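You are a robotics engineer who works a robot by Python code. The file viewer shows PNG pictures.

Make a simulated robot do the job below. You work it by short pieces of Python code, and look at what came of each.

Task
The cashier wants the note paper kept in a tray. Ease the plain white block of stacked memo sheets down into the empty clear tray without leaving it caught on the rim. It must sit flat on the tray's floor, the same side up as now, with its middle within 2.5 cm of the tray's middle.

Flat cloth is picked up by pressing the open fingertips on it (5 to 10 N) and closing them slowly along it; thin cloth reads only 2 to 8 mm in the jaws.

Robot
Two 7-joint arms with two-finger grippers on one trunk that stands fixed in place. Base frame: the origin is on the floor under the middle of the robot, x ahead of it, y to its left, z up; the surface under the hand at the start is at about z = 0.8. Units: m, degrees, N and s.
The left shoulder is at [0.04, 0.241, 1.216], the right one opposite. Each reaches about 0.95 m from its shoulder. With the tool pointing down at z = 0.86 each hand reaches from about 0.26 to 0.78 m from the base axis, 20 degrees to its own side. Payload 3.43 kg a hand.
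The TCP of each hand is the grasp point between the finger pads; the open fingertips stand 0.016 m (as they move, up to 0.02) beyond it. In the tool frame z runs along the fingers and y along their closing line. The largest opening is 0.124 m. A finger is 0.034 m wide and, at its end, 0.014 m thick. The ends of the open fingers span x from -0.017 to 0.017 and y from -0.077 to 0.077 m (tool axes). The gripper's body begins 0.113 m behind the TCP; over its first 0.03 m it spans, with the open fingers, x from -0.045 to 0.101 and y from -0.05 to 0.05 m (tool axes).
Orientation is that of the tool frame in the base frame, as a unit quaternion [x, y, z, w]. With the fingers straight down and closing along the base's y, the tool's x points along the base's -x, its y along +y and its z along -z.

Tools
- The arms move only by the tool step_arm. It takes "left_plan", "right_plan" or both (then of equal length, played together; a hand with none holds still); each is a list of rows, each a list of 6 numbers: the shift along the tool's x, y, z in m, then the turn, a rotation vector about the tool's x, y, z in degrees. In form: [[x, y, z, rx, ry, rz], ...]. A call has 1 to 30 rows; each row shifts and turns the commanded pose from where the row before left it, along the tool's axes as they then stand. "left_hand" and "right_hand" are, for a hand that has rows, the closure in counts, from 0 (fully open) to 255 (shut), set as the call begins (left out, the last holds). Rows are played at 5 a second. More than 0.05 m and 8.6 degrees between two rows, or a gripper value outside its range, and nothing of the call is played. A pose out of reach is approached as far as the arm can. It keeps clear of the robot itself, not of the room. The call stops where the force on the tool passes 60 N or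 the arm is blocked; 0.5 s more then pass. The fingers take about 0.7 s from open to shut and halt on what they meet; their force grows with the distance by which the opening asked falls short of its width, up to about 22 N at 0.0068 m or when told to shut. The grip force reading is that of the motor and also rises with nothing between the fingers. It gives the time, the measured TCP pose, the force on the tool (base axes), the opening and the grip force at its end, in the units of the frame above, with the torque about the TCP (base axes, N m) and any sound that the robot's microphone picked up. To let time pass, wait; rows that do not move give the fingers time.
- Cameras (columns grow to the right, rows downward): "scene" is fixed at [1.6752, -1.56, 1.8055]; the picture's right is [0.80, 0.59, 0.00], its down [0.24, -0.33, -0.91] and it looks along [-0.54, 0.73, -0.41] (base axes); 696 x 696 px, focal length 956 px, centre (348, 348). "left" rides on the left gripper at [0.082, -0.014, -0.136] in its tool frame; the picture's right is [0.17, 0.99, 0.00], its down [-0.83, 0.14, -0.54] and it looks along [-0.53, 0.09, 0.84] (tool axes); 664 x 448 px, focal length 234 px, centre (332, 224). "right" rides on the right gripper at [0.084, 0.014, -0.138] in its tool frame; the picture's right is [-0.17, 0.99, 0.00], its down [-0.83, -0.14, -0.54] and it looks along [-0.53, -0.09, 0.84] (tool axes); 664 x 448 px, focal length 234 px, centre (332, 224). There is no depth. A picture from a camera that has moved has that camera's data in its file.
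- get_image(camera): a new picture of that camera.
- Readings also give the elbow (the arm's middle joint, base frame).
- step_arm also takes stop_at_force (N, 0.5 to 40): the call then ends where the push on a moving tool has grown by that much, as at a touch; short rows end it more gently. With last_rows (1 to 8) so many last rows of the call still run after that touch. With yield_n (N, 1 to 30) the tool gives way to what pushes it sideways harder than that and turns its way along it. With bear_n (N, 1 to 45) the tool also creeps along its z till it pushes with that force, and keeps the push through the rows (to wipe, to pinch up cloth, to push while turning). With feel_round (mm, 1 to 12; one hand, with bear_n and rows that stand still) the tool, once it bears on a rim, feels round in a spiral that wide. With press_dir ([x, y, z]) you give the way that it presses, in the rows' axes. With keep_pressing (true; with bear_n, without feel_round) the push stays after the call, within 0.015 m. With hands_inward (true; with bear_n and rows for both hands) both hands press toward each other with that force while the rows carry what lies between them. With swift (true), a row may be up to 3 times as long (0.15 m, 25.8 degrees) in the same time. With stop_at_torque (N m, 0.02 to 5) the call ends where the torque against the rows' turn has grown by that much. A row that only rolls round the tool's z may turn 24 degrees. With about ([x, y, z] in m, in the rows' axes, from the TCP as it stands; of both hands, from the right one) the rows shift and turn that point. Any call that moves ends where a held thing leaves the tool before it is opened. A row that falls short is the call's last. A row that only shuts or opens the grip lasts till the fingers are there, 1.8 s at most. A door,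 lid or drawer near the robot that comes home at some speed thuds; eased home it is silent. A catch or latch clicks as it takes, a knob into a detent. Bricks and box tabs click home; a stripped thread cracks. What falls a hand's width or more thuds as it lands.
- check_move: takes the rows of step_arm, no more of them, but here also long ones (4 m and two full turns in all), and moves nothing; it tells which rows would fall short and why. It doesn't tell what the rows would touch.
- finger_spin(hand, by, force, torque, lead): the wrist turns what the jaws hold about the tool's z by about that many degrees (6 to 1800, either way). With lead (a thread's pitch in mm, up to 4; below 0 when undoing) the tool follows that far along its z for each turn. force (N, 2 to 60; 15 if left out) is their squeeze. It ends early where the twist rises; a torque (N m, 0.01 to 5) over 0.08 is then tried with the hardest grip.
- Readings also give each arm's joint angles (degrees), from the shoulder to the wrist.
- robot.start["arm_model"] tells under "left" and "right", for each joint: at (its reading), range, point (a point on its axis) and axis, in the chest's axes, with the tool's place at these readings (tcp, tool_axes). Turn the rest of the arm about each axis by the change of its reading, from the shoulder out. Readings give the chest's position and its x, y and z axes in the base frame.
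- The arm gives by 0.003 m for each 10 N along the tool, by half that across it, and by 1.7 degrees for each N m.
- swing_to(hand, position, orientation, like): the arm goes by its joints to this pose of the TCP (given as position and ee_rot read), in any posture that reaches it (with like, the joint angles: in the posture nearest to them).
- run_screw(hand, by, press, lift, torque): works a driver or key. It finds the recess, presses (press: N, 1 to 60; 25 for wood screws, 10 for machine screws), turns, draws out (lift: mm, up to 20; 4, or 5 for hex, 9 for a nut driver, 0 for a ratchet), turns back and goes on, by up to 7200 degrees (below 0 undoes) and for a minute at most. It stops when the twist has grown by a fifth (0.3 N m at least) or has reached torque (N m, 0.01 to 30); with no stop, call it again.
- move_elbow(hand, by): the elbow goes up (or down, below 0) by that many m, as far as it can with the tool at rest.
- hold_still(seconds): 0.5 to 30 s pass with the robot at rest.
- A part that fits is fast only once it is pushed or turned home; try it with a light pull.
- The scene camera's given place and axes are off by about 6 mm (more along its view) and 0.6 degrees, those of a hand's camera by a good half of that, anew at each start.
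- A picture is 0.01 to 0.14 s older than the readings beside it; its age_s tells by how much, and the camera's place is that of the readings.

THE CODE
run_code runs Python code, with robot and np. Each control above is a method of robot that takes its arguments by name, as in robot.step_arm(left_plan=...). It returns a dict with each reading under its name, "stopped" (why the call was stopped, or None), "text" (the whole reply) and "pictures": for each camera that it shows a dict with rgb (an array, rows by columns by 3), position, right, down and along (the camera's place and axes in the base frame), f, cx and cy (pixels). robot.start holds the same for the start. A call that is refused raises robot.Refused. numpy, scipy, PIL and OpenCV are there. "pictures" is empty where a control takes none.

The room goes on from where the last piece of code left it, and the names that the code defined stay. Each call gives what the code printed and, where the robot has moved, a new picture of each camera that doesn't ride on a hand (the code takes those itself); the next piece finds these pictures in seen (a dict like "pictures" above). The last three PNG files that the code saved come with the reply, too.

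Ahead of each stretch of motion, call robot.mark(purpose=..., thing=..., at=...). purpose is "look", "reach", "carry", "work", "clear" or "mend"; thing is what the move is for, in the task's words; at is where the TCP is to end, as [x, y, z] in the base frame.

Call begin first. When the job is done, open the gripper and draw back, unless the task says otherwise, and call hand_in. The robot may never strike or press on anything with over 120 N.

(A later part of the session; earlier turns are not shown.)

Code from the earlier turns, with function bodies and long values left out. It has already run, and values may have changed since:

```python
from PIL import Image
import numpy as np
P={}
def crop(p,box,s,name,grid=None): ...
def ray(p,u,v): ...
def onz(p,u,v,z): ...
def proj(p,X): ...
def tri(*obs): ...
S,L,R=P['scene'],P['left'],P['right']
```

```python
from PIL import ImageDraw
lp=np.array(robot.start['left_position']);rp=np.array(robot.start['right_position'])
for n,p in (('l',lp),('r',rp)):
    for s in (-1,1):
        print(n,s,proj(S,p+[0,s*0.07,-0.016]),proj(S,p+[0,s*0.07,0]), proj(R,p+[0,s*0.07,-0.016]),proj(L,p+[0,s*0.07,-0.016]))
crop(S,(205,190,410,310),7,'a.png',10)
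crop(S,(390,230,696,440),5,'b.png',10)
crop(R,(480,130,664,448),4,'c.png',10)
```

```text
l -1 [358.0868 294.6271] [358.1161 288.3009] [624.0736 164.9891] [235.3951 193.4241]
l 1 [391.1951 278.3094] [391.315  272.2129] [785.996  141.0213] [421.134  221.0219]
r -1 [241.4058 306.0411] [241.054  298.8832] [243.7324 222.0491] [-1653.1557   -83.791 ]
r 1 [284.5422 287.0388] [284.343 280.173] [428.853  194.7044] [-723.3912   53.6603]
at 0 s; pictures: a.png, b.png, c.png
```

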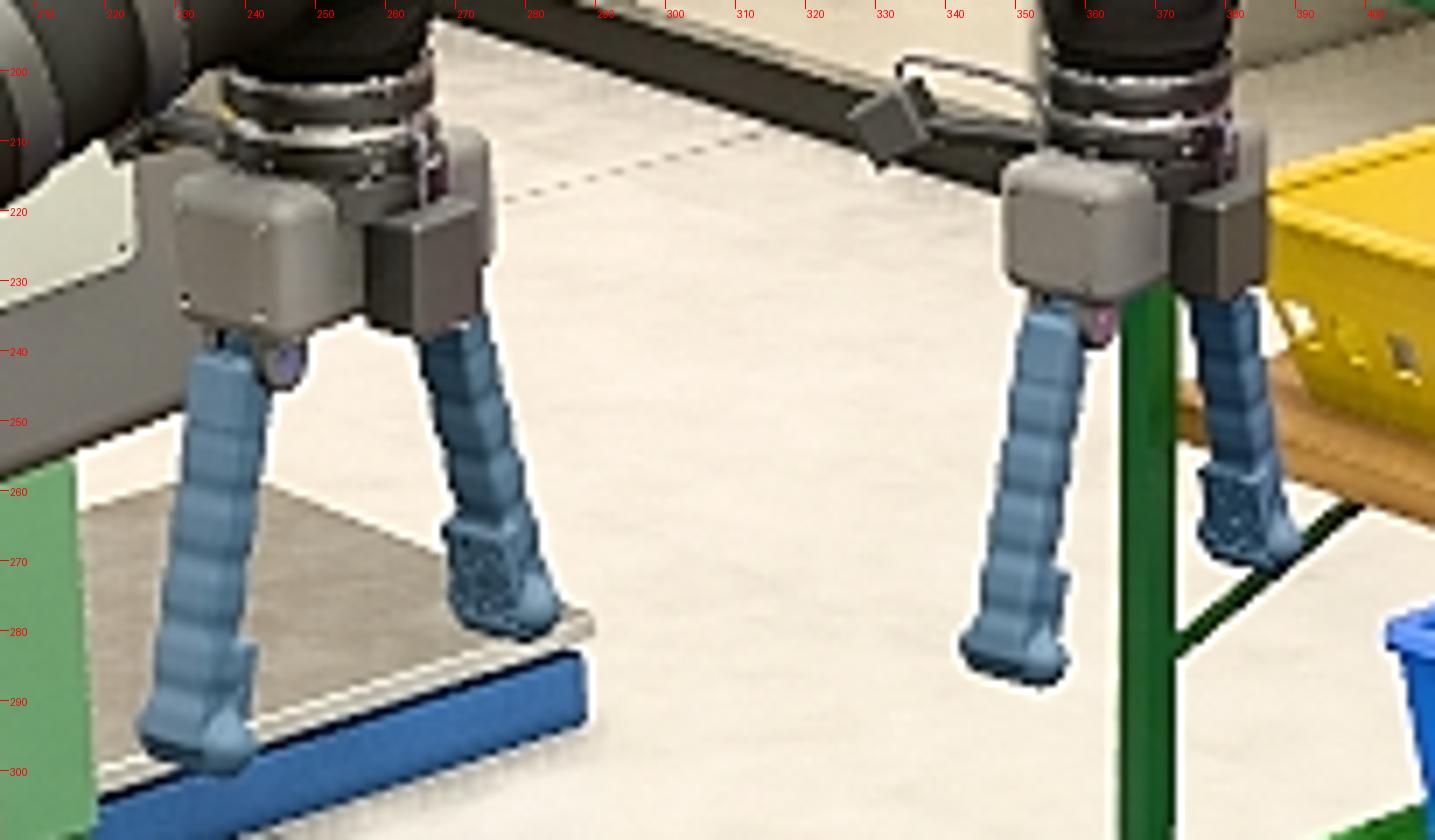

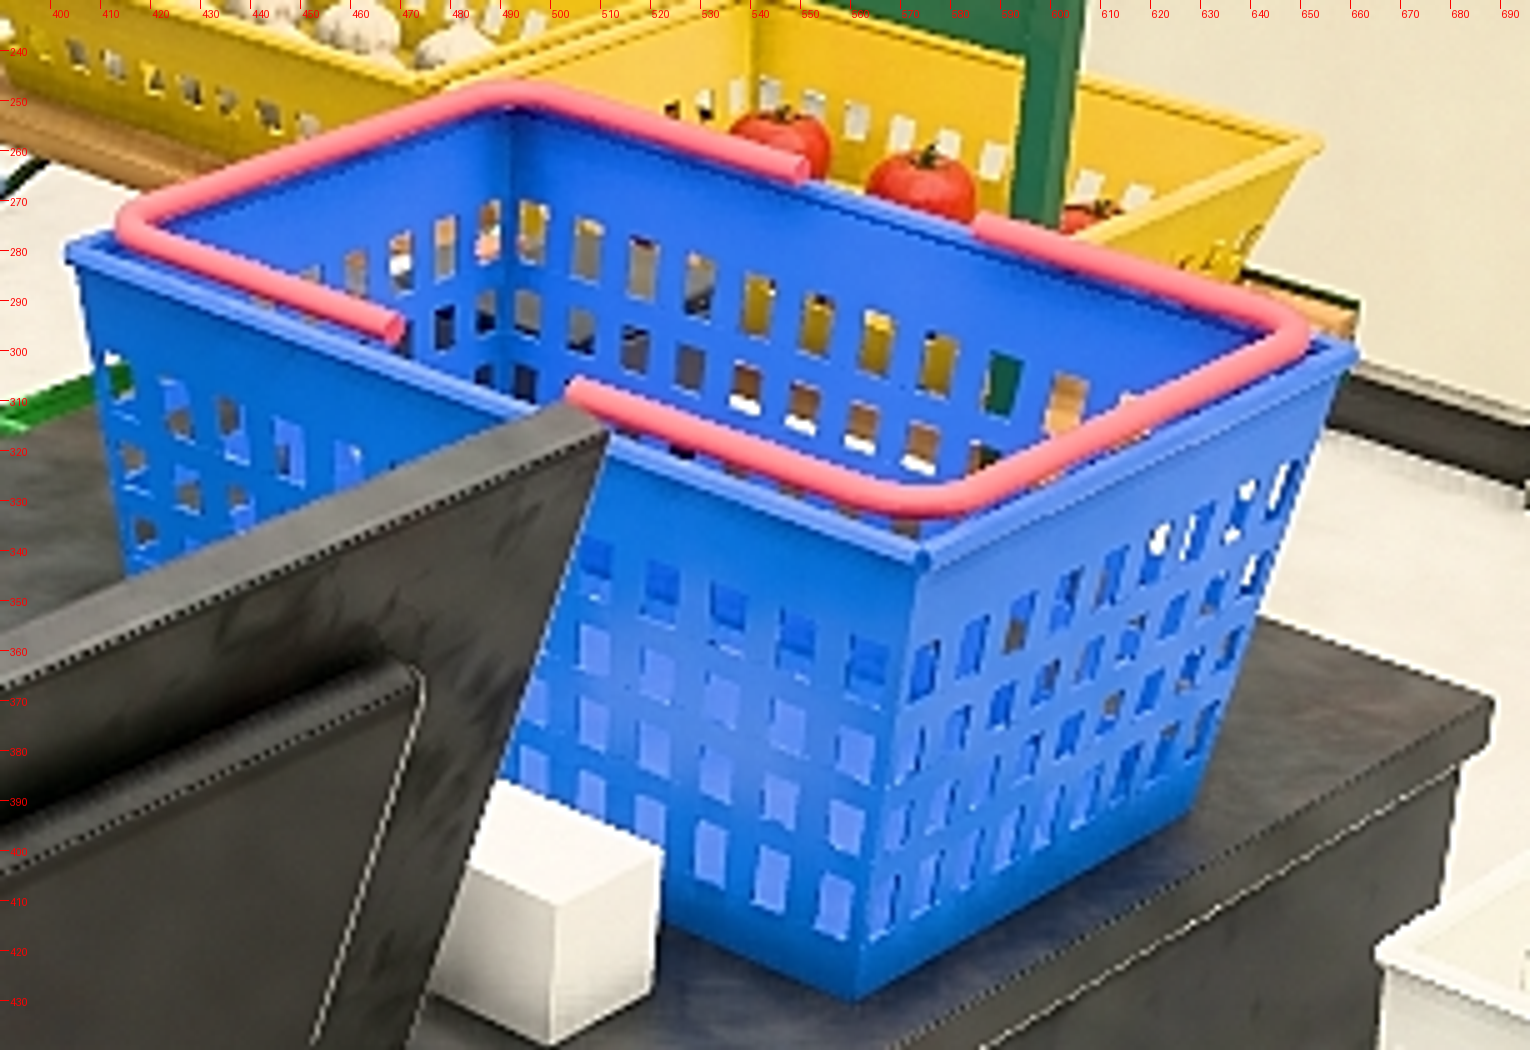

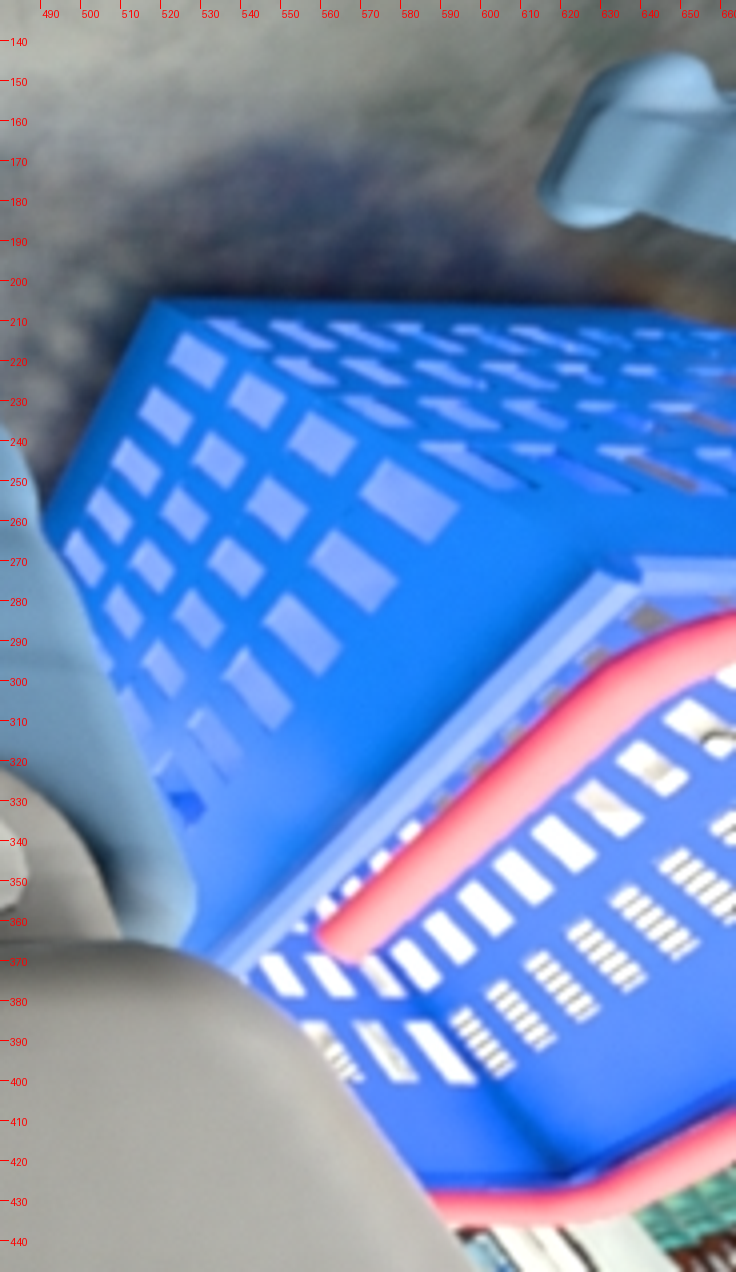

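```python
from scipy.optimize import least_squares
from scipy.spatial.transform import Rotation as Rot
def corr(p,x):
    Rm=Rot.from_rotvec(x[3:6]).as_matrix()
    q=dict(p);q['position']=p['position']+x[:3]
    for k in ('right','down','along'): q[k]=Rm@p[k]
    return q
def boxpt(b,sx,sy,z):
    cx,cy,a,lx,ly=b[:5];c,s=np.cos(a),np.sin(a)
    return np.array([cx+c*sx*lx/2-s*sy*ly/2,cy+s*sx*lx/2+c*sy*ly/2,z])
def linedist(p,X1,X2,uv):
    a,b=proj(p,X1),proj(p,X2);d=(b-a)/np.linalg.norm(b-a);w=np.array(uv)-a
    return d[0]*w[1]-d[1]*w[0]
def res(x):
    s,l,r=corr(S,x[0:6]),corr(L,x[6:12]),corr(R,x[12:18])
    zt=x[18];t=x[19:25];b=x[25:31];pts=x[31:].reshape(-1,3)
    e=[]
    def o(p,X,u,v,w=1): e.extend((proj(p,X)-[u,v])*w)
    e.extend(x[0:3]/0.006);e.extend(x[3:6]/np.radians(0.5))
    for k in (6,12): e.extend(x[k:k+3]/0.003);e.extend(x[k+3:k+6]/np.radians(0.3))
    o(s,rp+[0,-.07,-.016],233,298.5);o(s,rp+[0,.07,-.016],277,279.5);o(s,lp+[0,-.07,-.016],350,286.5);o(s,lp+[0,.07,-.016],383.5,270)
    h=zt+t[5]
    o(s,boxpt(t,-1,-1,h),214.3,370);o(r,boxpt(t,-1,-1,h),278,90)
    o(s,boxpt(t,1,-1,h),276.8,378.6);o(r,boxpt(t,1,-1,h),332,184)
    o(s,boxpt(t,1,1,h),307,343.3);o(r,boxpt(t,1,1,h),458,121.5);o(l,boxpt(t,1,1,h),159.5,93.5)
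    o(s,boxpt(t,-1,1,h),249.3,335.5)
    o(s,boxpt(t,-1,-1,zt),216.5,401.5);o(s,boxpt(t,1,-1,zt),277.5,410.3);o(s,boxpt(t,1,1,zt),308,373);o(l,boxpt(t,1,1,zt),195.5,88.5)
    h=zt+b[5]
    o(s,boxpt(b,1,-1,zt),500,439.5);o(s,boxpt(b,1,1,zt),520.5,428.5);o(s,boxpt(b,1,-1,h),501.3,411);o(s,boxpt(b,1,1,h),522.5,400)
    e.append(linedist(s,boxpt(b,1,1,h),boxpt(b,-1,1,h),(489.5,385.7)));e.append(linedist(s,boxpt(b,1,-1,zt),boxpt(b,-1,-1,zt),(476,428)));e.append(linedist(s,boxpt(b,1,-1,h),boxpt(b,-1,-1,h),(484,403)))
    o(r,boxpt(b,-1,-1,zt),431,279);o(r,boxpt(b,-1,-1,h),440.5,300);o(l,boxpt(b,-1,1,zt),259,299)
    o(s,pts[0],63.5,441.5);o(r,pts[0],41.5,16);e.append((pts[0][2]-zt)/0.001)
    o(s,pts[1],404.5,279,.5);o(r,pts[1],635,271,.5);o(l,pts[1],271,337,.5)
    o(r,pts[2],518.5,204.5);o(l,pts[2],312.5,232.5);e.append((pts[2][2]-zt)/0.002)
    return np.array(e)
x0=np.r_[np.zeros(18),0.8,0.35,-0.08,0.33,0.14,0.18,0.07,0.83,0.1,0,0.1,0.07,0.07,0.17,-0.5,0.8,0.55,0.15,1.03,0.55,0.2,0.8]
sol=least_squares(res,x0);x=sol.x
print(np.round(sol.fun,1));print('cams',x[:18].reshape(3,6));print('zt',x[18]);print('tray',x[19:25],np.degrees(x[21]));print('block',x[25:31],np.degrees(x[27]));print(x[31:].reshape(-1,3))
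S2,L2,R2=corr(S,x[0:6]),corr(L,x[6:12]),corr(R,x[12:18]);zt=x[18];tray=x[19:25].copy();blk=x[25:31].copy();X0=x.copy()
zb=x[31:].reshape(-1,3)[1][2]
print('basket rim',[onz(S2,u,v,zb) for u,v in [(404.5,279),(574.5,341),(661,300)]],'basket bottom',onz(S2,561,429.5,zt),onz(S2,628,393.5,zt))
print('monitor top corner',tri((S2,511,316),(R2,369,346)))
print('scanner led',tri((L2,128.5,383),(R2,414.5,359.5)))
print('scanner window',tri((L2,153,343),(R2,414,325)))
print('scanner base', onz(R2,396,275.5,zt),onz(R2,375,290,zt),onz(R2,416,288,zt),onz(S2,459,449,zt))
```

```text
[ 0.1  0.3 -0.3 -0.9 -0.4 -1.  -1.1  0.   1.1 -0.1  0.1 -0.3  0.2 -0.2
  0.6 -0.5  0.1  0.   0.2 -0.3 -0.6 -0.5  0.1 -0.2 -0.3 -0.2  0.2  0.2
  0.2 -0.3 -0.1  0.5 -0.2  0.2  0.5  0.1  0.2  0.2 -0.7 -0.6  0.   0.3
  0.1 -0.1  0.4  0.4  0.1  0.1  0.7  0.2 -0.4 -0.1 -0.1 -0.4  0.4 -0.1
  0.2  0.1  0.3  0.3  0.1 -0.4 -0.4  0.5  0.2 -0.   0.2  0.2 -0.7 -0.3
  0.2 -0.5 -1.1  0.4 -0.2  0.2  0.4  0.3 -0.  -0.1 -0.   0.1 -0. ]
cams [[ 0.0005  0.002  -0.0021 -0.0077 -0.0031 -0.0089]
 [-0.0034  0.      0.0032 -0.0005  0.0005 -0.0014]
 [ 0.0005 -0.0005  0.0019 -0.0029  0.0006  0.0001]]
zt 0.7963497155574791
tray [ 0.3552 -0.0725  0.3203  0.1479  0.1974  0.078 ] 18.353932338514337
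block [ 0.8548  0.0776 -0.1939  0.1319  0.0697  0.0674] -11.108184238257314
[[ 0.1771 -0.5046  0.7959]
 [ 0.5583  0.1952  1.0234]
 [ 0.5957  0.2211  0.7963]]
basket rim [array([0.5591, 0.2032, 1.0234]), array([1.0232, 0.1054, 1.0234]), array([1.0869, 0.4203, 1.0234])] basket bottom [0.9989 0.1443 0.7963] [1.0528 0.3878 0.7963]
monitor top corner (array([ 0.8844, -0.0606,  1.0077]), [array([-39.6,  43.7]), array([36.8, 49.8])])
scanner led (array([ 0.812 , -0.035 ,  0.9723]), [array([-0.3,  1.2]), array([-0.3, -0.9])])
scanner window (array([ 0.7798, -0.0211,  0.9213]), [array([ 0.1, -0.3]), array([0.1, 0.2])])
scanner base [ 0.7579 -0.0303  0.7963] [ 0.8023 -0.086   0.7963] [0.8121 0.0203 0.7963] [ 0.8634 -0.0527  0.7963]
at 0 s; pictures: none, as the robot has not moved
```

```python
print('monitor bottom corner',tri((S2,471,439.5),(R2,369,346)))
AM=robot.start['arm_model'];CH=np.array(robot.start['chest position'])
def fk(q,side='left'):
    m=AM[side];T=np.eye(4);Ts=[]
    for i in range(7):
        a=np.array(m['axis'][i]);a=a/np.linalg.norm(a);p=np.array(m['point'][i])+CH
        Rm=Rot.from_rotvec(a*np.radians(q[i]-m['at'][i])).as_matrix()
        A=np.eye(4);A[:3,:3]=Rm;A[:3,3]=p-Rm@p
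        T=T@A;Ts.append(T.copy())
    pts=[(Ts[i]@np.r_[np.array(m['point'][i])+CH,1])[:3] for i in range(7)]
    axs=[Ts[i][:3,:3]@np.array(m['axis'][i]) for i in range(7)]
    tcp=(T@np.r_[np.array(m['tcp'])+CH,1])[:3];Rt=T[:3,:3]@np.array(m['tool_axes']).T
    return tcp,Rt,pts,axs,Ts
im=Image.fromarray(S['rgb']).crop((60,120,420,300)).resize((1440,720),Image.BICUBIC);d=ImageDraw.Draw(im)
for side in ('left','right'):
    tcp,Rt,pts,axs,_=fk(AM[side]['at'],side)
    for i,p in enumerate(pts):
        u,v=(proj(S2,p)-[60,120])*4;d.ellipse([u-3,v-3,u+3,v+3],fill='red');
        if i>=3:
            u2,v2=(proj(S2,p+0.05*axs[i])-[60,120])*4;d.line([u,v,u2,v2],fill='yellow')
        if i==5:
            rr=0.055*956/((p-S2['position'])@S2['along'])*4;d.ellipse([u-rr,v-rr,u+rr,v+rr],outline='cyan')
im.save('a.png')
def Rtool(yaw,tilt,roll=0):
    # tool pointing down, leaned by tilt toward heading yaw
    return (Rot.from_euler('z',yaw,degrees=True)*Rot.from_euler('x',roll,degrees=True)*Rot.from_euler('y',-tilt,degrees=True)*Rot.from_quat([0,1,0,0]))
def rows_between(p0,R0,p1,R1):
    return [list(R0.inv().apply(np.array(p1)-p0))+list(np.degrees((R0.inv()*R1).as_rotvec()))]
R0=Rot.from_quat(robot.start['left_ee_rot'])
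U=np.array([np.cos(blk[2]),np.sin(blk[2]),0]);V=np.array([-U[1],U[0],0]);bc=np.array([blk[0],blk[1],0])
for tilt in (35,40,45,50):
  for du in (0,-0.02):
    p1=bc+du*U+[0,0,0.84];R1=Rtool(-11,tilt)
    r=robot.check_move(left_plan=rows_between(lp,R0,p1,R1))
    print(tilt,du,r['text'])
print(r.keys())
```

```text
monitor bottom corner (array([ 0.9263, -0.1224,  0.8733]), [array([ 0.1, -0.2]), array([-0.1, -0.1])])
35 0 left hand would fall short: row 1 (row 1: the arm is stretched; short by 0.013 m and 1.0 degrees; no clear posture reaches the last pose from here)
35 -0.02 every row is in reach
40 0 every row is in reach
40 -0.02 every row is in reach
45 0 every row is in reach
45 -0.02 every row is in reach
50 0 every row is in reach
50 -0.02 every row is in reach
dict_keys(['stopped', 'text', 'every row is in reach', 'pictures'])
at 0 s; pictures: scene, a.png
```

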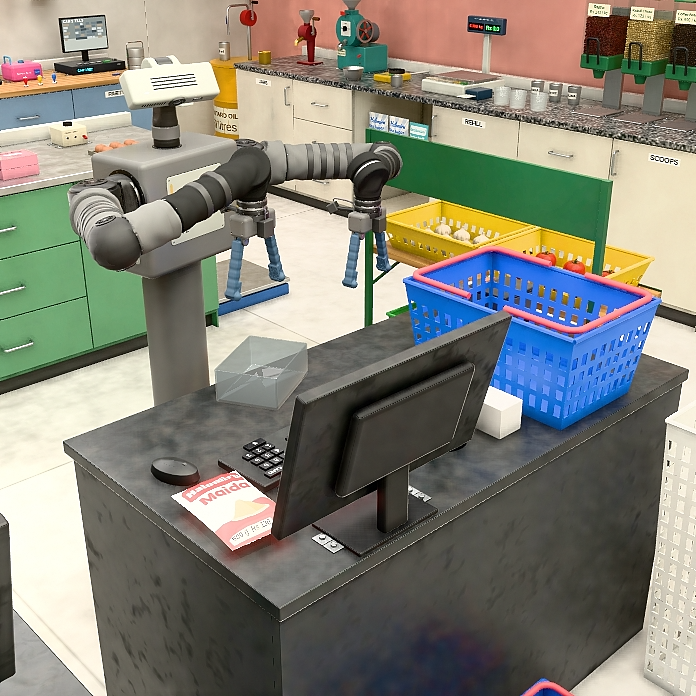

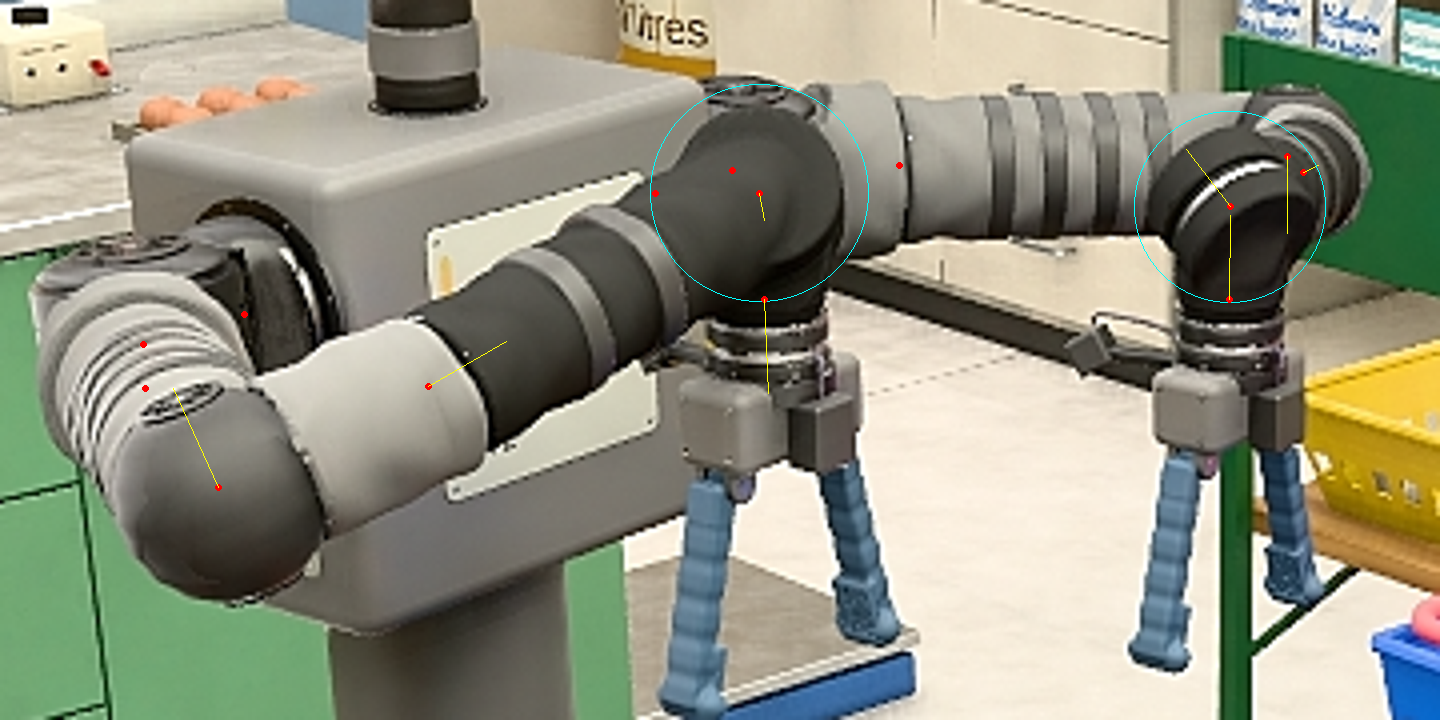

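```python
from scipy.interpolate import CubicSpline, PchipInterpolator
def path(way,n,ease=True):
    # way: list of (x,y,z,yaw,tilt,roll); returns n poses, eased, along a spline
    W=np.array(way,float)
    dl=np.sqrt(np.sum(np.diff(W[:,:3],axis=0)**2,1)+np.sum((np.diff(W[:,3:],axis=0)*0.003)**2,1))
    s=np.r_[0,np.cumsum(dl)];s/=s[-1]
    cs=PchipInterpolator(s,W) if len(W)>2 else (lambda t: W[0]+np.outer(t,W[1]-W[0]))
    t=np.arange(1,n+1)/n
    if ease: t=0.35*t+0.65*(3*t**2-2*t**3)
    return [(w[:3],Rtool(*w[3:])) for w in cs(t)]
def to_rows(p0,R0,poses):
    rows=[]
    for p,Rr in poses:
        rows+=rows_between(p0,R0,p,Rr);p0,R0=p,Rr
    return [[float(v) for v in r] for r in rows]
def ik(p,Rr,q0,side='left',elb=None):
    def f(q):
        t,Rt,pts,_,_=fk(q,side)
        e=np.r_[(t-p)*1000,np.degrees(Rot.from_matrix(Rt@Rr.as_matrix().T).as_rotvec())*3,(q-q0)*0.02]
        if elb is not None: e=np.r_[e,(pts[3][2]-elb)*30]
        return e
    return least_squares(f,q0).x
def seg(a,b,n): return np.array(a)+np.outer(np.linspace(0,1,n),np.array(b)-np.array(a))
def basket_pts(c0=(0.556,0.195),c1=(1.021,0.103),c3=(0.620,0.51)):
    top=[np.r_[c0,1.025],np.r_[c1,1.025],np.r_[c3,1.025]];bot=[np.r_[0.5957,0.2211,zt],np.r_[0.9989,0.1443,zt],np.r_[0.65,0.465,zt]]
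    o=[]
    for f in np.linspace(0,1,24):
        c=[t*f+b*(1-f) for t,b in zip(top,bot)];o+=[seg(c[0],c[1],60),seg(c[0],c[2],40)]
    h=[t+np.r_[0.012*U[:2]+0.012*V[:2],0.02] for t in top];o+=[seg(h[0],h[1],60),seg(h[0],h[2],40)]
    return np.vstack(o)
def sphere_pts(c,r,n=600):
    i=np.arange(n)+.5;ph=np.arccos(1-2*i/n);th=np.pi*(1+5**.5)*i
    return np.array(c)+r*np.c_[np.cos(th)*np.sin(ph),np.sin(th)*np.sin(ph),np.cos(ph)]
def cyl_pts(c,r,z0,z1):
    th=np.linspace(0,2*np.pi,60);return np.vstack([np.c_[c[0]+r*np.cos(th),c[1]+r*np.sin(th),th*0+z] for z in np.linspace(z0,z1,5)])
OB={'basket':basket_pts(),'scanner':np.vstack([sphere_pts([0.80,-0.04,0.925],0.056),cyl_pts([0.81,-0.033],0.054,zt,zt+0.025)])}
def dseg(Pn,a,b):
    d=b-a;t=np.clip((Pn-a)@d/(d@d),0,1);return np.linalg.norm(Pn-a-np.outer(t,d),axis=1).min()
def dbox(Q,lo,hi):
    return np.linalg.norm(np.maximum(np.maximum(np.array(lo)-Q,Q-np.array(hi)),0),axis=1).min()
def clear(p,Rr,elbow,w,Pn):
    Q=Rr.inv().apply(Pn-p);wr=p+Rr.apply([0,0,-0.245]);o=max(w/2+0.016,0.05)
    return dict(fing=min(dbox(Q,[-.017,w/2-.01,-.113],[.017,o,.02]),dbox(Q,[-.017,-o,-.113],[.017,-w/2+.01,.02])),body=dbox(Q,[-.045,-.052,-.16],[.045,.052,-.113]),cam=dbox(Q,[0,-.035,-.175],[.105,.02,-.113]),wrist=np.linalg.norm(Pn-wr,axis=1).min()-0.05,fore=dseg(Pn,wr,elbow)-0.046)
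def report(poses,q,w,elb=None,every=1):
    for i,(p,Rr) in enumerate(poses):
        q=ik(p,Rr,q,elb=elb);e=fk(q)[2][3]
        if i%every==0 or i==len(poses)-1:
            print(i,np.round(p,3),np.round(q).astype(int),'elb',np.round(e,2),*[n[:4]+':'+'/'.join('%d'%(1000*v) for v in clear(p,Rr,e,w,Pn).values()) for n,Pn in OB.items()])
    return q
q0=np.array(robot.start['left_joint angles'],float)
PRE=[0.69,0.075,1.01,-6,41,0]
way=[[*lp,0,0,0],[0.475,0.135,1.035,-2,13,0],[0.575,0.088,1.045,-5,29,0],PRE]
poses1=path(way,12);rows1=to_rows(lp,R0,poses1)
print(np.abs(np.array(rows1)).max(0),robot.check_move(left_plan=rows1)['text'])
q1=report(poses1,q0,0.1)
G=[*(bc-0.01*U+[0,0,0.84]),-6,41,0]
poses2=path([PRE,G],10);q2=report(poses2,q1,0.092)
```

```text
[0.0357 0.0258 0.024  0.4023 5.5035 1.0778] every row is in reach
0 [0.438 0.214 1.012] [  86   52  -78  122  133 -122  111] elb [0.29 0.51 1.21] bask:103/121/157/203/207 scan:342/373/414/451/455
1 [0.444 0.191 1.019] [  87   49  -78  122  131 -121  114] elb [0.3  0.5  1.21] bask:100/127/160/212/216 scan:328/366/407/449/453
2 [0.454 0.165 1.027] [  88   45  -78  122  128 -121  117] elb [0.32 0.48 1.21] bask:83/131/161/221/224 scan:309/358/397/445/449
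3 [0.47  0.141 1.034] [  88   41  -78  121  124 -120  118] elb [0.34 0.46 1.21] bask:64/133/163/230/227 scan:288/350/385/441/445
4 [0.492 0.121 1.038] [  88   38  -77  120  119 -120  118] elb [0.35 0.44 1.21] bask:40/135/161/233/223 scan:263/339/371/433/437
5 [0.525 0.103 1.042] [  86   35  -76  117  111 -119  115] elb [0.36 0.43 1.2 ] bask:27/135/154/229/212 scan:231/322/348/419/423
6 [0.562 0.091 1.045] [  83   33  -74  113  103 -117  110] elb [0.36 0.41 1.19] bask:34/128/146/219/196 scan:197/303/323/400/404
7 [0.595 0.084 1.043] [  81   31  -73  110   94 -114  105] elb [0.37 0.4  1.17] bask:34/113/134/205/180 scan:167/283/299/379/383
8 [0.626 0.08  1.036] [  79   30  -72  106   86 -109  100] elb [0.37 0.4  1.16] bask:31/94/115/186/160 scan:137/261/273/355/359
9 [0.654 0.077 1.026] [  77   28  -72  102   80 -104   95] elb [0.37 0.39 1.15] bask:29/79/99/168/141 scan:110/238/247/331/335
10 [0.676 0.075 1.017] [  75   27  -72   99   74 -100   91] elb [0.37 0.38 1.14] bask:27/70/89/152/124 scan:88/219/226/311/315
11 [0.69  0.075 1.01 ] [ 74  27 -72  96  71 -97  89] elb [0.37 0.38 1.13] bask:25/64/85/141/114 scan:74/205/212/297/301
0 [0.698 0.075 1.001] [ 74  26 -72  94  70 -95  87] elb [0.37 0.38 1.13] bask:27/57/82/132/104 scan:64/194/200/286/290
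1 [0.711 0.076 0.987] [ 73  25 -73  91  68 -92  85] elb [0.37 0.37 1.12] bask:26/48/78/120/90 scan:47/175/182/268/272
2 [0.728 0.076 0.968] [ 72  24 -73  87  65 -87  81] elb [0.37 0.36 1.12] bask:23/40/72/104/72 scan:27/152/160/245/249
3 [0.747 0.077 0.947] [ 71  22 -74  81  63 -83  77] elb [0.37 0.35 1.11] bask:21/34/66/86/52 scan:9/126/135/219/223
4 [0.768 0.077 0.925] [ 70  20 -74  74  60 -77  73] elb [0.38 0.34 1.1 ] bask:18/27/62/70/33 scan:0/99/109/192/196
5 [0.788 0.078 0.903] [ 70  17 -75  66  59 -71  69] elb [0.38 0.32 1.1 ] bask:17/22/59/55/16 scan:1/73/86/166/170
6 [0.807 0.078 0.882] [ 69  13 -75  58  58 -65  64] elb [0.38 0.3  1.09] bask:16/19/57/40/5 scan:2/51/66/142/146
7 [0.824 0.079 0.863] [ 69  10 -75  49  57 -60  58] elb [0.38 0.27 1.09] bask:15/18/56/30/0 scan:4/34/53/122/126
8 [0.837 0.079 0.849] [ 69   6 -75  40  58 -55  53] elb [0.39 0.25 1.09] bask:14/17/55/24/1 scan:1/24/45/107/111
9 [0.845 0.079 0.84 ] [ 70   3 -75  33  59 -51  48] elb [0.39 0.23 1.09] bask:14/17/55/21/3 scan:2/20/42/98/102
at 0 s; pictures: scene
```

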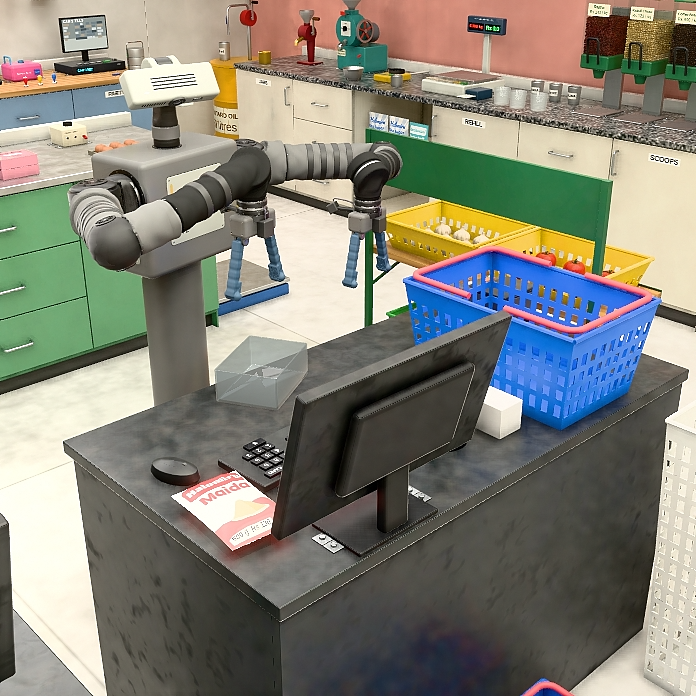

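```python
robot.mark(purpose='reach',thing='white block of memo sheets',at=[0.845,0.079,0.84])
r=robot.step_arm(left_plan=rows1,left_hand=62)
print(r['text'])
cur=list(PRE)
def snap(c):
    return robot.get_image(camera=c)['pictures'][c]
L1=snap('left');R1p=snap('right');S1=snap('scene')
Image.fromarray(L1['rgb']).resize((1328,896),Image.LANCZOS).save('a.png')
Image.fromarray(R1p['rgb']).resize((1328,896),Image.LANCZOS).save('b.png')
```

```text
clock: 3.1
left_position: [0.6892, 0.0742, 1.0106]
left_ee_rot: [0.047, 0.936, -0.018, 0.349]
left_contact_force: [-0.5, 0.6, 0.8]
left_moment: [0.0, -0.01, -0.01]
left_gripper_width: 0.0939
left_grasp_force: 0.1
left_joint angles: [73.2, 26.1, -70.5, 96.4, 70.8, -98.0, 88.7]
left_elbow: [0.3723, 0.3733, 1.1252]
right_position: [0.3945, -0.1299, 1.0835]
right_ee_rot: [0.0, 1.0, 0.0, 0.0]
right_contact_force: [-0.4, 0.7, 0.4]
right_moment: [0.02, -0.01, 0.01]
right_gripper_width: 0.1238
right_grasp_force: 0.1
right_joint angles: [94.6, 39.3, -75.2, 123.2, -123.4, 128.9, -140.5]
right_elbow: [0.3408, -0.4507, 1.25]
left joints allow a turn about the tool's z of: [270.0, -120.0]
chest position: [-0.0003, 0.0003, 1.2149]
chest axes: [[1.0, 0.0, 0.0], [0.0, 1.0, 0.0], [0.0, 0.0, 1.0]]
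at 3 s; pictures: scene, a.png, b.png
```

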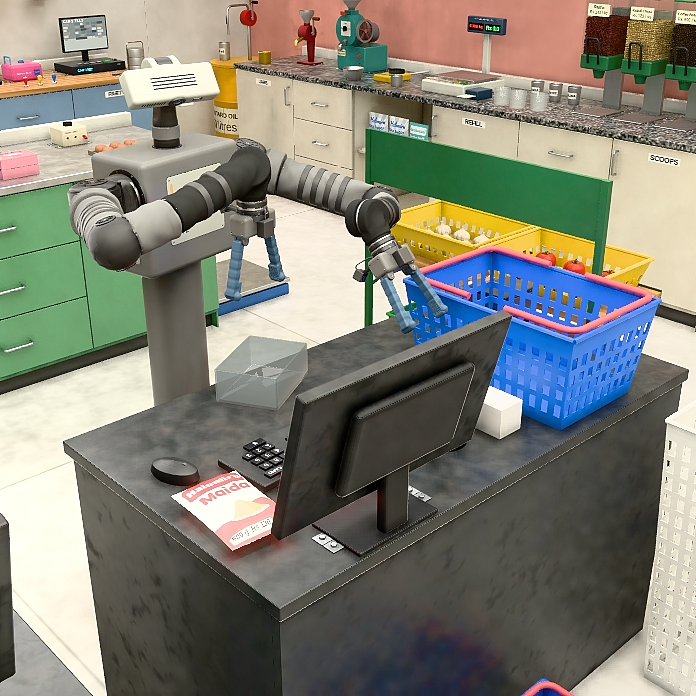

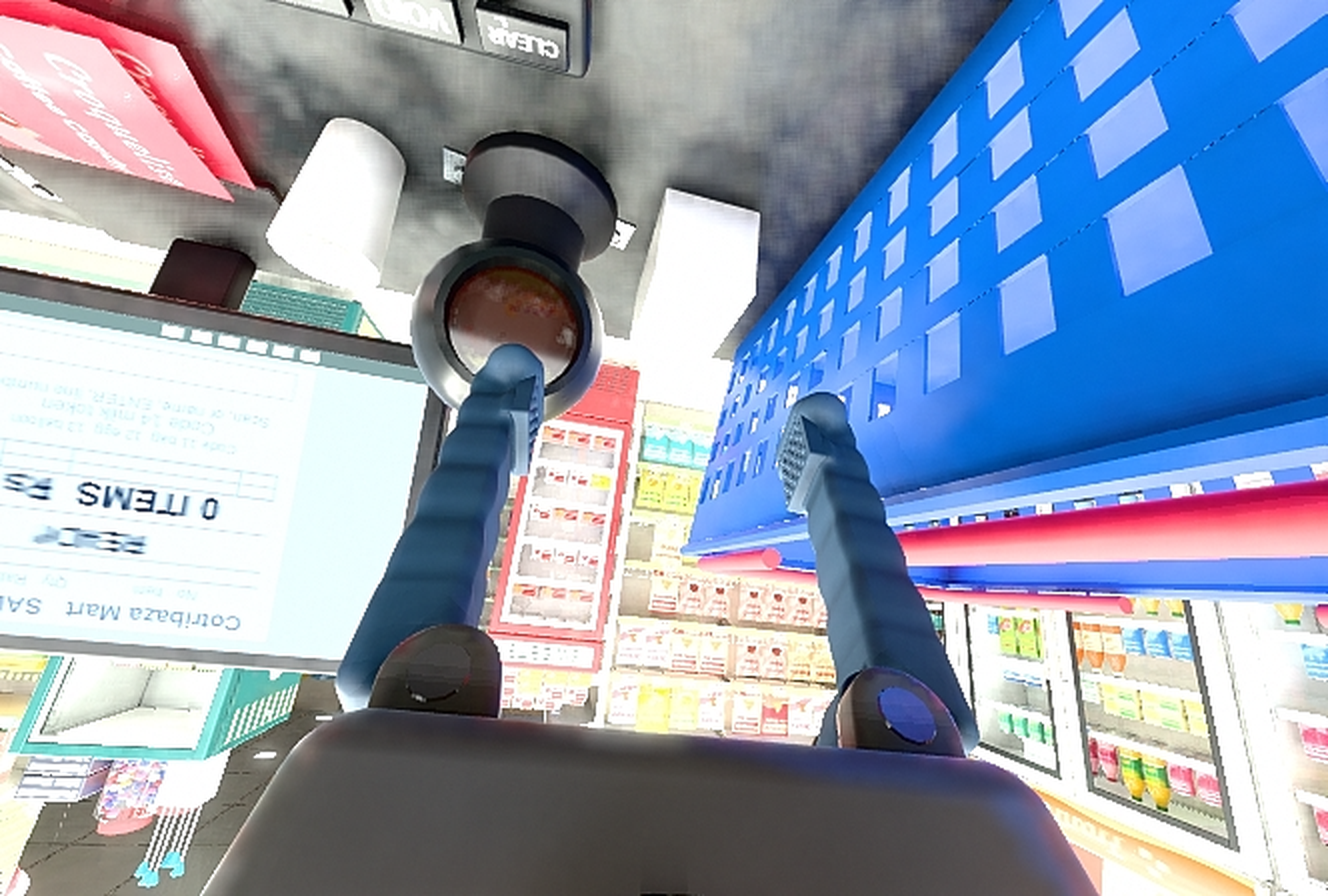

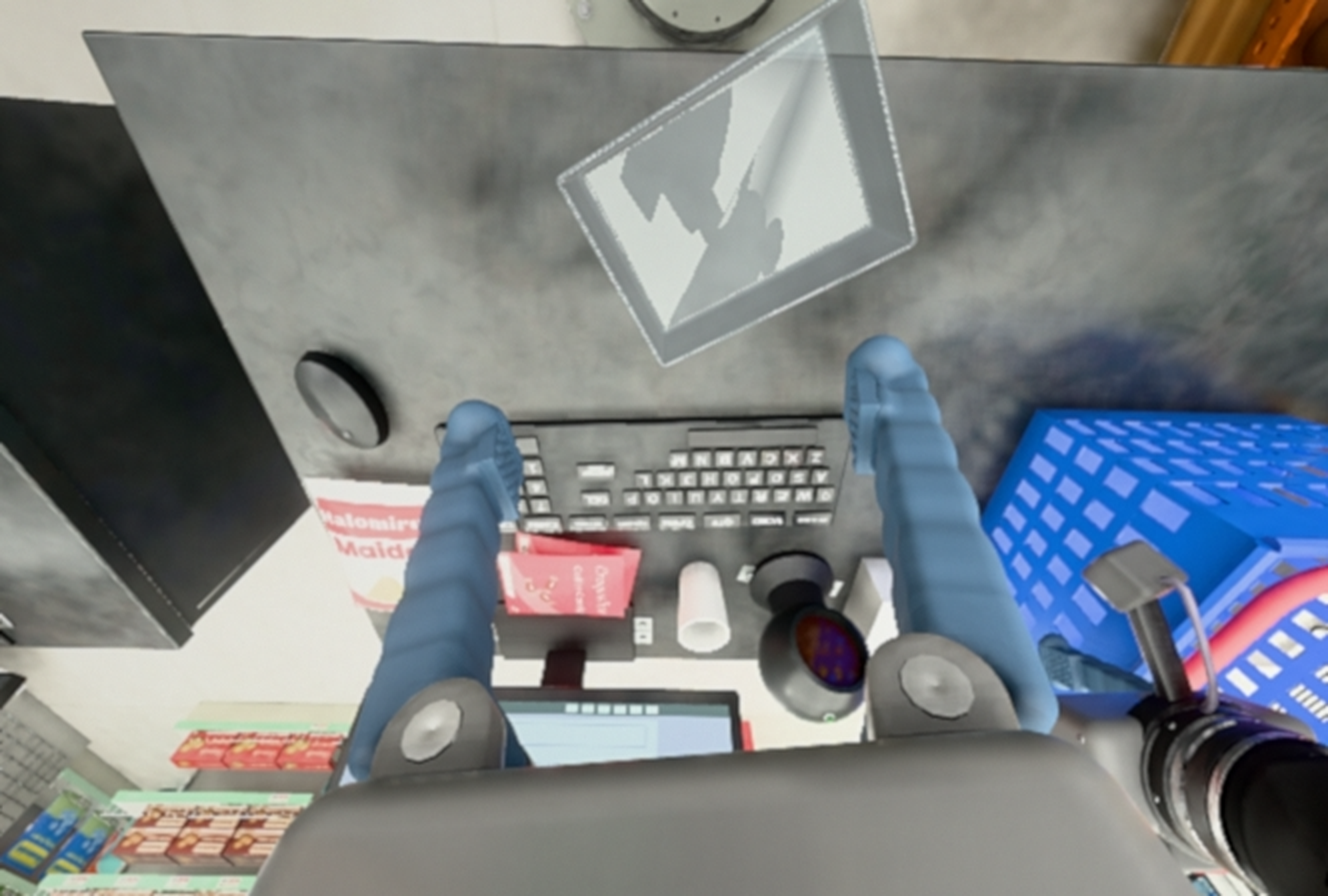

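```python
Rl0=R0
def corr_hand(p,Rnow,xc,Rref):
    # apply mount correction found at the start pose
    D=Rnow*Rref.inv();return corr(p,np.r_[D.apply(xc[:3]),D.apply(xc[3:6])])
Rn1=Rot.from_quat(r['left_ee_rot']);p1m=np.array(r['left_position'])
L1c=corr_hand(L1,Rn1,X0[6:12],R0)
def overlay(p,box,s,name,boxes=[],pts=[],gamma=1):
    a=(255*(p['rgb']/255.)**gamma).astype(np.uint8)
    crop(dict(rgb=a),box,s,name,10);im=Image.open(name);d=ImageDraw.Draw(im)
    f=lambda X:tuple((proj(p,X)-box[:2])*s)
    for b,z0,z1 in boxes:
        cs=[(-1,-1),(1,-1),(1,1),(-1,1)]
        for i in range(4):
            for z in (z0,z1): d.line([f(boxpt(b,*cs[i],z)),f(boxpt(b,*cs[(i+1)%4],z))],fill=(0,200,0))
            d.line([f(boxpt(b,*cs[i],z0)),f(boxpt(b,*cs[i],z1))],fill=(0,200,0))
    for X in pts:
        u,v=f(X);d.ellipse([u-1,v-1,u+1,v+1],fill=(255,160,0))
    im.save(name)
overlay(L1c,(195,55,405,220),7,'a.png',[(blk,zt,zt+blk[5])],OB['scanner'][::3],gamma=2)
overlay(L1c,(320,160,664,320),4,'b.png',[],list(seg([0.556,0.195,1.025],[1.021,0.103,1.025],100))+list(seg([0.5957,0.2211,zt],[0.9989,0.1443,zt],60)))
```

```text
at 3 s; pictures: a.png, b.png
```

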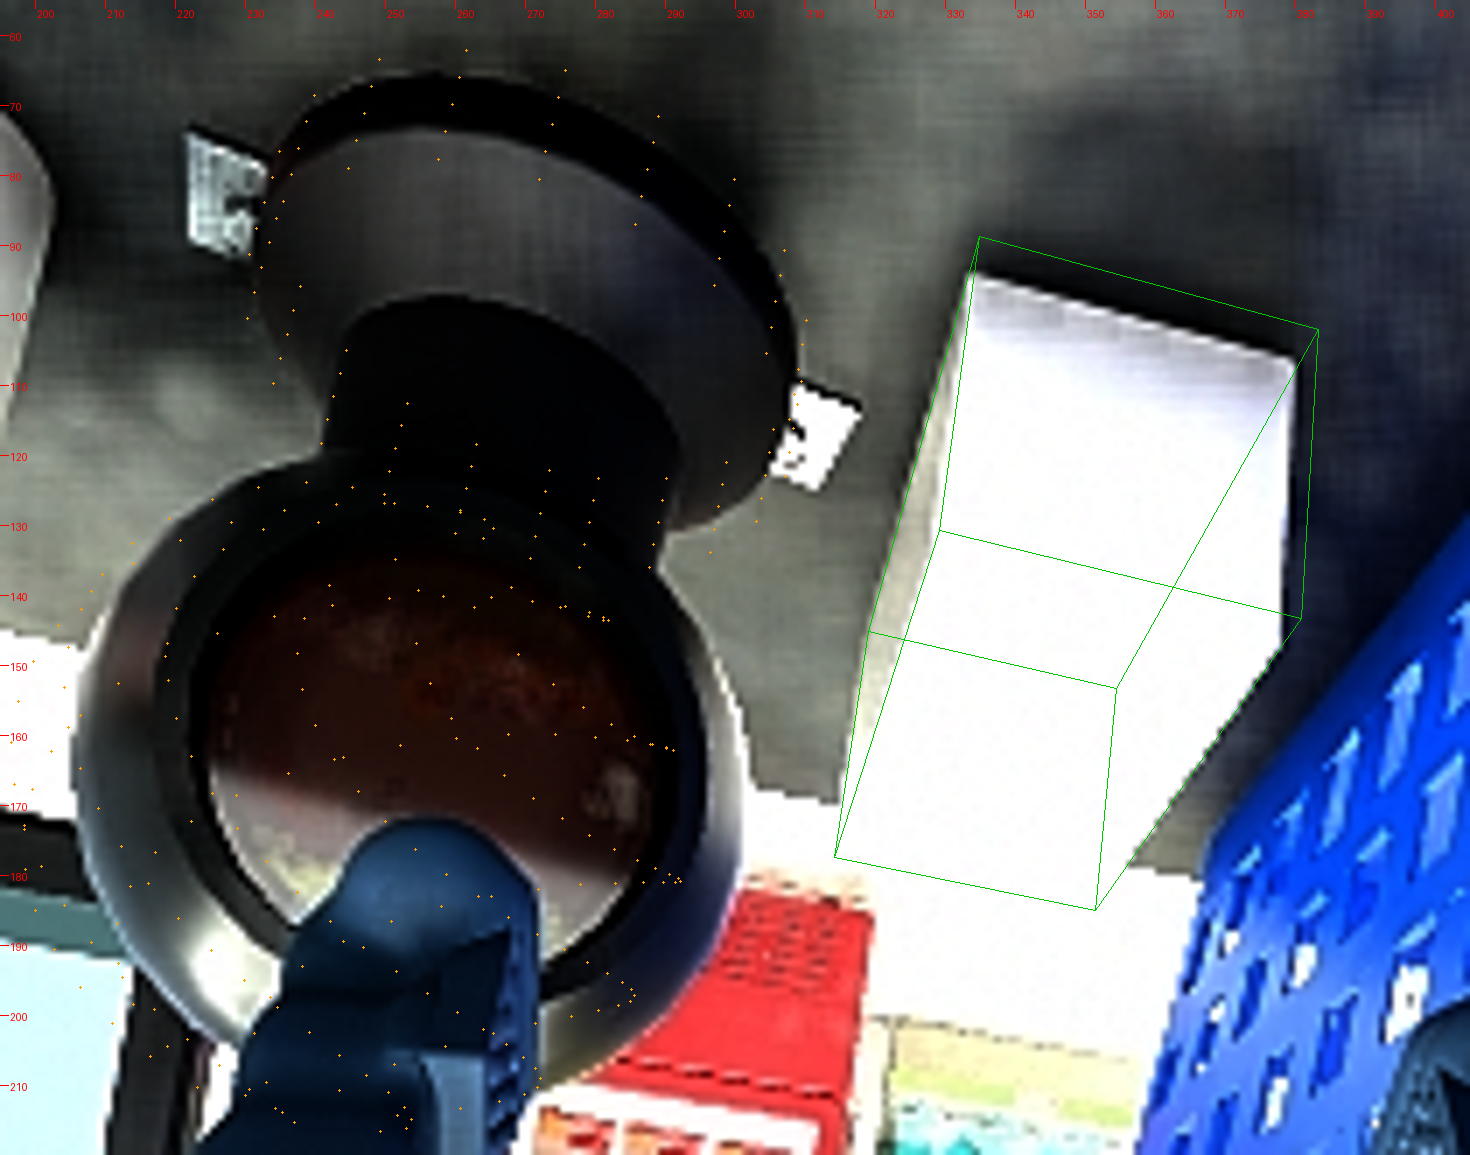

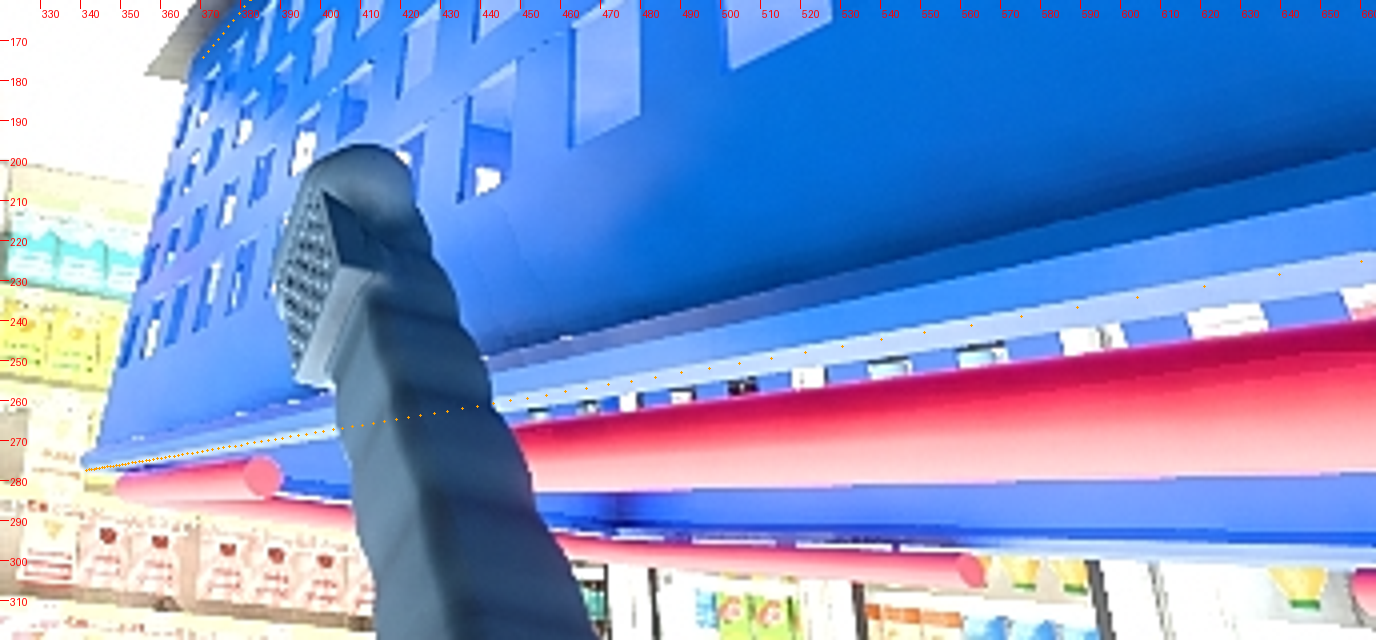

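```python
def res2(x):
    e=list(res(x[:40]))
    l1=corr_hand(L1,Rn1,x[6:12],R0);s=corr(S,x[:6]);l=corr(L,x[6:12]);rr=corr(R,x[12:18]);zt=x[18];b=x[25:31];h=zt+b[5];pts=x[40:].reshape(-1,3)
    def o(p,X,u,v,w=1): e.extend((proj(p,X)-[u,v])*w)
    o(l1,boxpt(b,-1,-1,zt),333.3,93.8,1.5);o(l1,boxpt(b,-1,1,zt),380.3,106.3,1.5);o(l1,boxpt(b,-1,1,h),378,147.5)
    e.append(linedist(l1,boxpt(b,-1,1,h),boxpt(b,1,1,h),(356,178.3)));e.append(linedist(l1,boxpt(b,1,-1,zt),boxpt(b,1,-1,h),(314.7,169.5)))
    o(l1,pts[0],341,276);o(s,pts[0],574.5,341.5)     # far rim corner
    o(l1,pts[1],367.5,177.5,.5);o(s,pts[1],561,429.5);e.append((pts[1][2]-zt)/0.002)
    e.append((pts[0][2]-x[36])/0.002)
    e.append(0.5*linedist(l1,x[34:37],pts[0],(640,236)))
    o(l1,pts[2],385.5,279);o(s,pts[2],468.5,295.5);o(rr,pts[2],566,366,.3)
    return np.array(e)
sol=least_squares(res2,np.r_[X0,1.02,0.1,1.02,1,0.14,0.8,0.76,0.17,1.04]);x=sol.x
print(np.round(sol.fun,1));print('cams',x[:18].reshape(3,6));print('zt',x[18]);print('tray',x[19:25],np.degrees(x[21]));print('block',x[25:31],np.degrees(x[27]));print(x[31:].reshape(-1,3))
X1=x.copy();S2,L2,R2=corr(S,x[0:6]),corr(L,x[6:12]),corr(R,x[12:18]);L1c=corr_hand(L1,Rn1,x[6:12],R0);zt=x[18];tray=x[19:25].copy();blk=x[25:31].copy()
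sil=[(L1c,[(205.5,163),(210,141),(222,127),(301,170),(298,152),(294,195),(280,208),(215,191),(228,203)]),(R2,[(379,329),(382,316),(383,342),(394,355),(411,361),(425,357)]),(L2,[(108.5,352),(114,336),(126,320),(112,372),(122,381)])]
def fs(y):
    e=[]
    for p,uvs in sil:
        for u,v in uvs:
            o,d=ray(p,u,v);w=y[:3]-o;e.append(np.linalg.norm(w-d*(w@d))-y[3])
    return np.array(e)*1000
ss=least_squares(fs,[0.8,-0.03,0.925,0.055]);print(ss.x,np.round(ss.fun,1))
print('base',[onz(L1c,u,v,zt) for u,v in [(256,65.5),(235,76),(285,74),(308,102)]])
```

```text
[ 0.1  0.2 -0.  -0.9 -0.5 -1.  -2.2  1.   2.6 -0.7 -1.3  0.7  0.2 -1.2
  1.4  0.6 -0.1 -1.1  0.3 -0.3 -0.6 -0.5  0.2 -0.3 -0.3 -0.2 -0.   0.1
  0.3 -0.1 -0.2  0.5  0.1 -0.1  0.6 -0.1 -0.3 -0.6 -0.7 -0.1  0.  -0.
 -0.1  0.1  0.3  0.8  0.2  0.3  0.7  0.2 -0.5 -0.2  0.1 -0.7  0.4 -0.2
  0.5 -0.1 -0.1  0.2  0.  -0.   0.1  0.9  0.5 -0.5 -0.4 -0.1 -1.1 -0.2
  0.3 -0.6 -0.1 -0.3  1.5  0.4 -0.4  1.1  0.2 -0.5 -0.4  0.5 -0.3 -0.3
 -0.3  0.4  0.7 -0.3 -0.6 -0.6  0.1 -0.5 -0.   0.3 -1.3  0.3 -1.6  0.3
  0.4  0.9 -0.8 -1.5  2.   1.8 -1.3  2.9 -7.5  2.6]
cams [[ 0.0006  0.0015 -0.     -0.0079 -0.0041 -0.0087]
 [-0.0067  0.003   0.0077 -0.0036 -0.007   0.0037]
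 [ 0.0006 -0.0035  0.0043  0.0034 -0.0007 -0.0056]]
zt 0.7960085684409984
tray [ 0.3559 -0.0734  0.3187  0.1484  0.1978  0.079 ] 18.25758535179294
block [ 0.859   0.0787 -0.1947  0.1228  0.071   0.0675] -11.154214731841607
[[ 0.1755 -0.5043  0.7955]
 [ 0.5626  0.1971  1.0275]
 [ 0.6012  0.2239  0.7955]
 [ 1.0243  0.1049  1.0259]
 [ 1.0014  0.1412  0.7978]
 [ 0.7615  0.1369  1.0435]]
[ 0.8159 -0.0355  0.9112  0.0613] [-0.7  0.2  0.3 -0.8 -0.5  0.7  1.3 -0.6 -1.2  1.  -0.8 -0.1 -0.3 -0.4
 -1.1 -0.8 -0.7  1.8  0.9  1.8]
base [array([ 0.7619, -0.0441,  0.796 ]), array([ 0.7814, -0.0786,  0.796 ]), array([ 0.7694, -0.0081,  0.796 ]), array([0.8124, 0.019 , 0.796 ])]
at 3 s; pictures: none, as the robot has not moved
```

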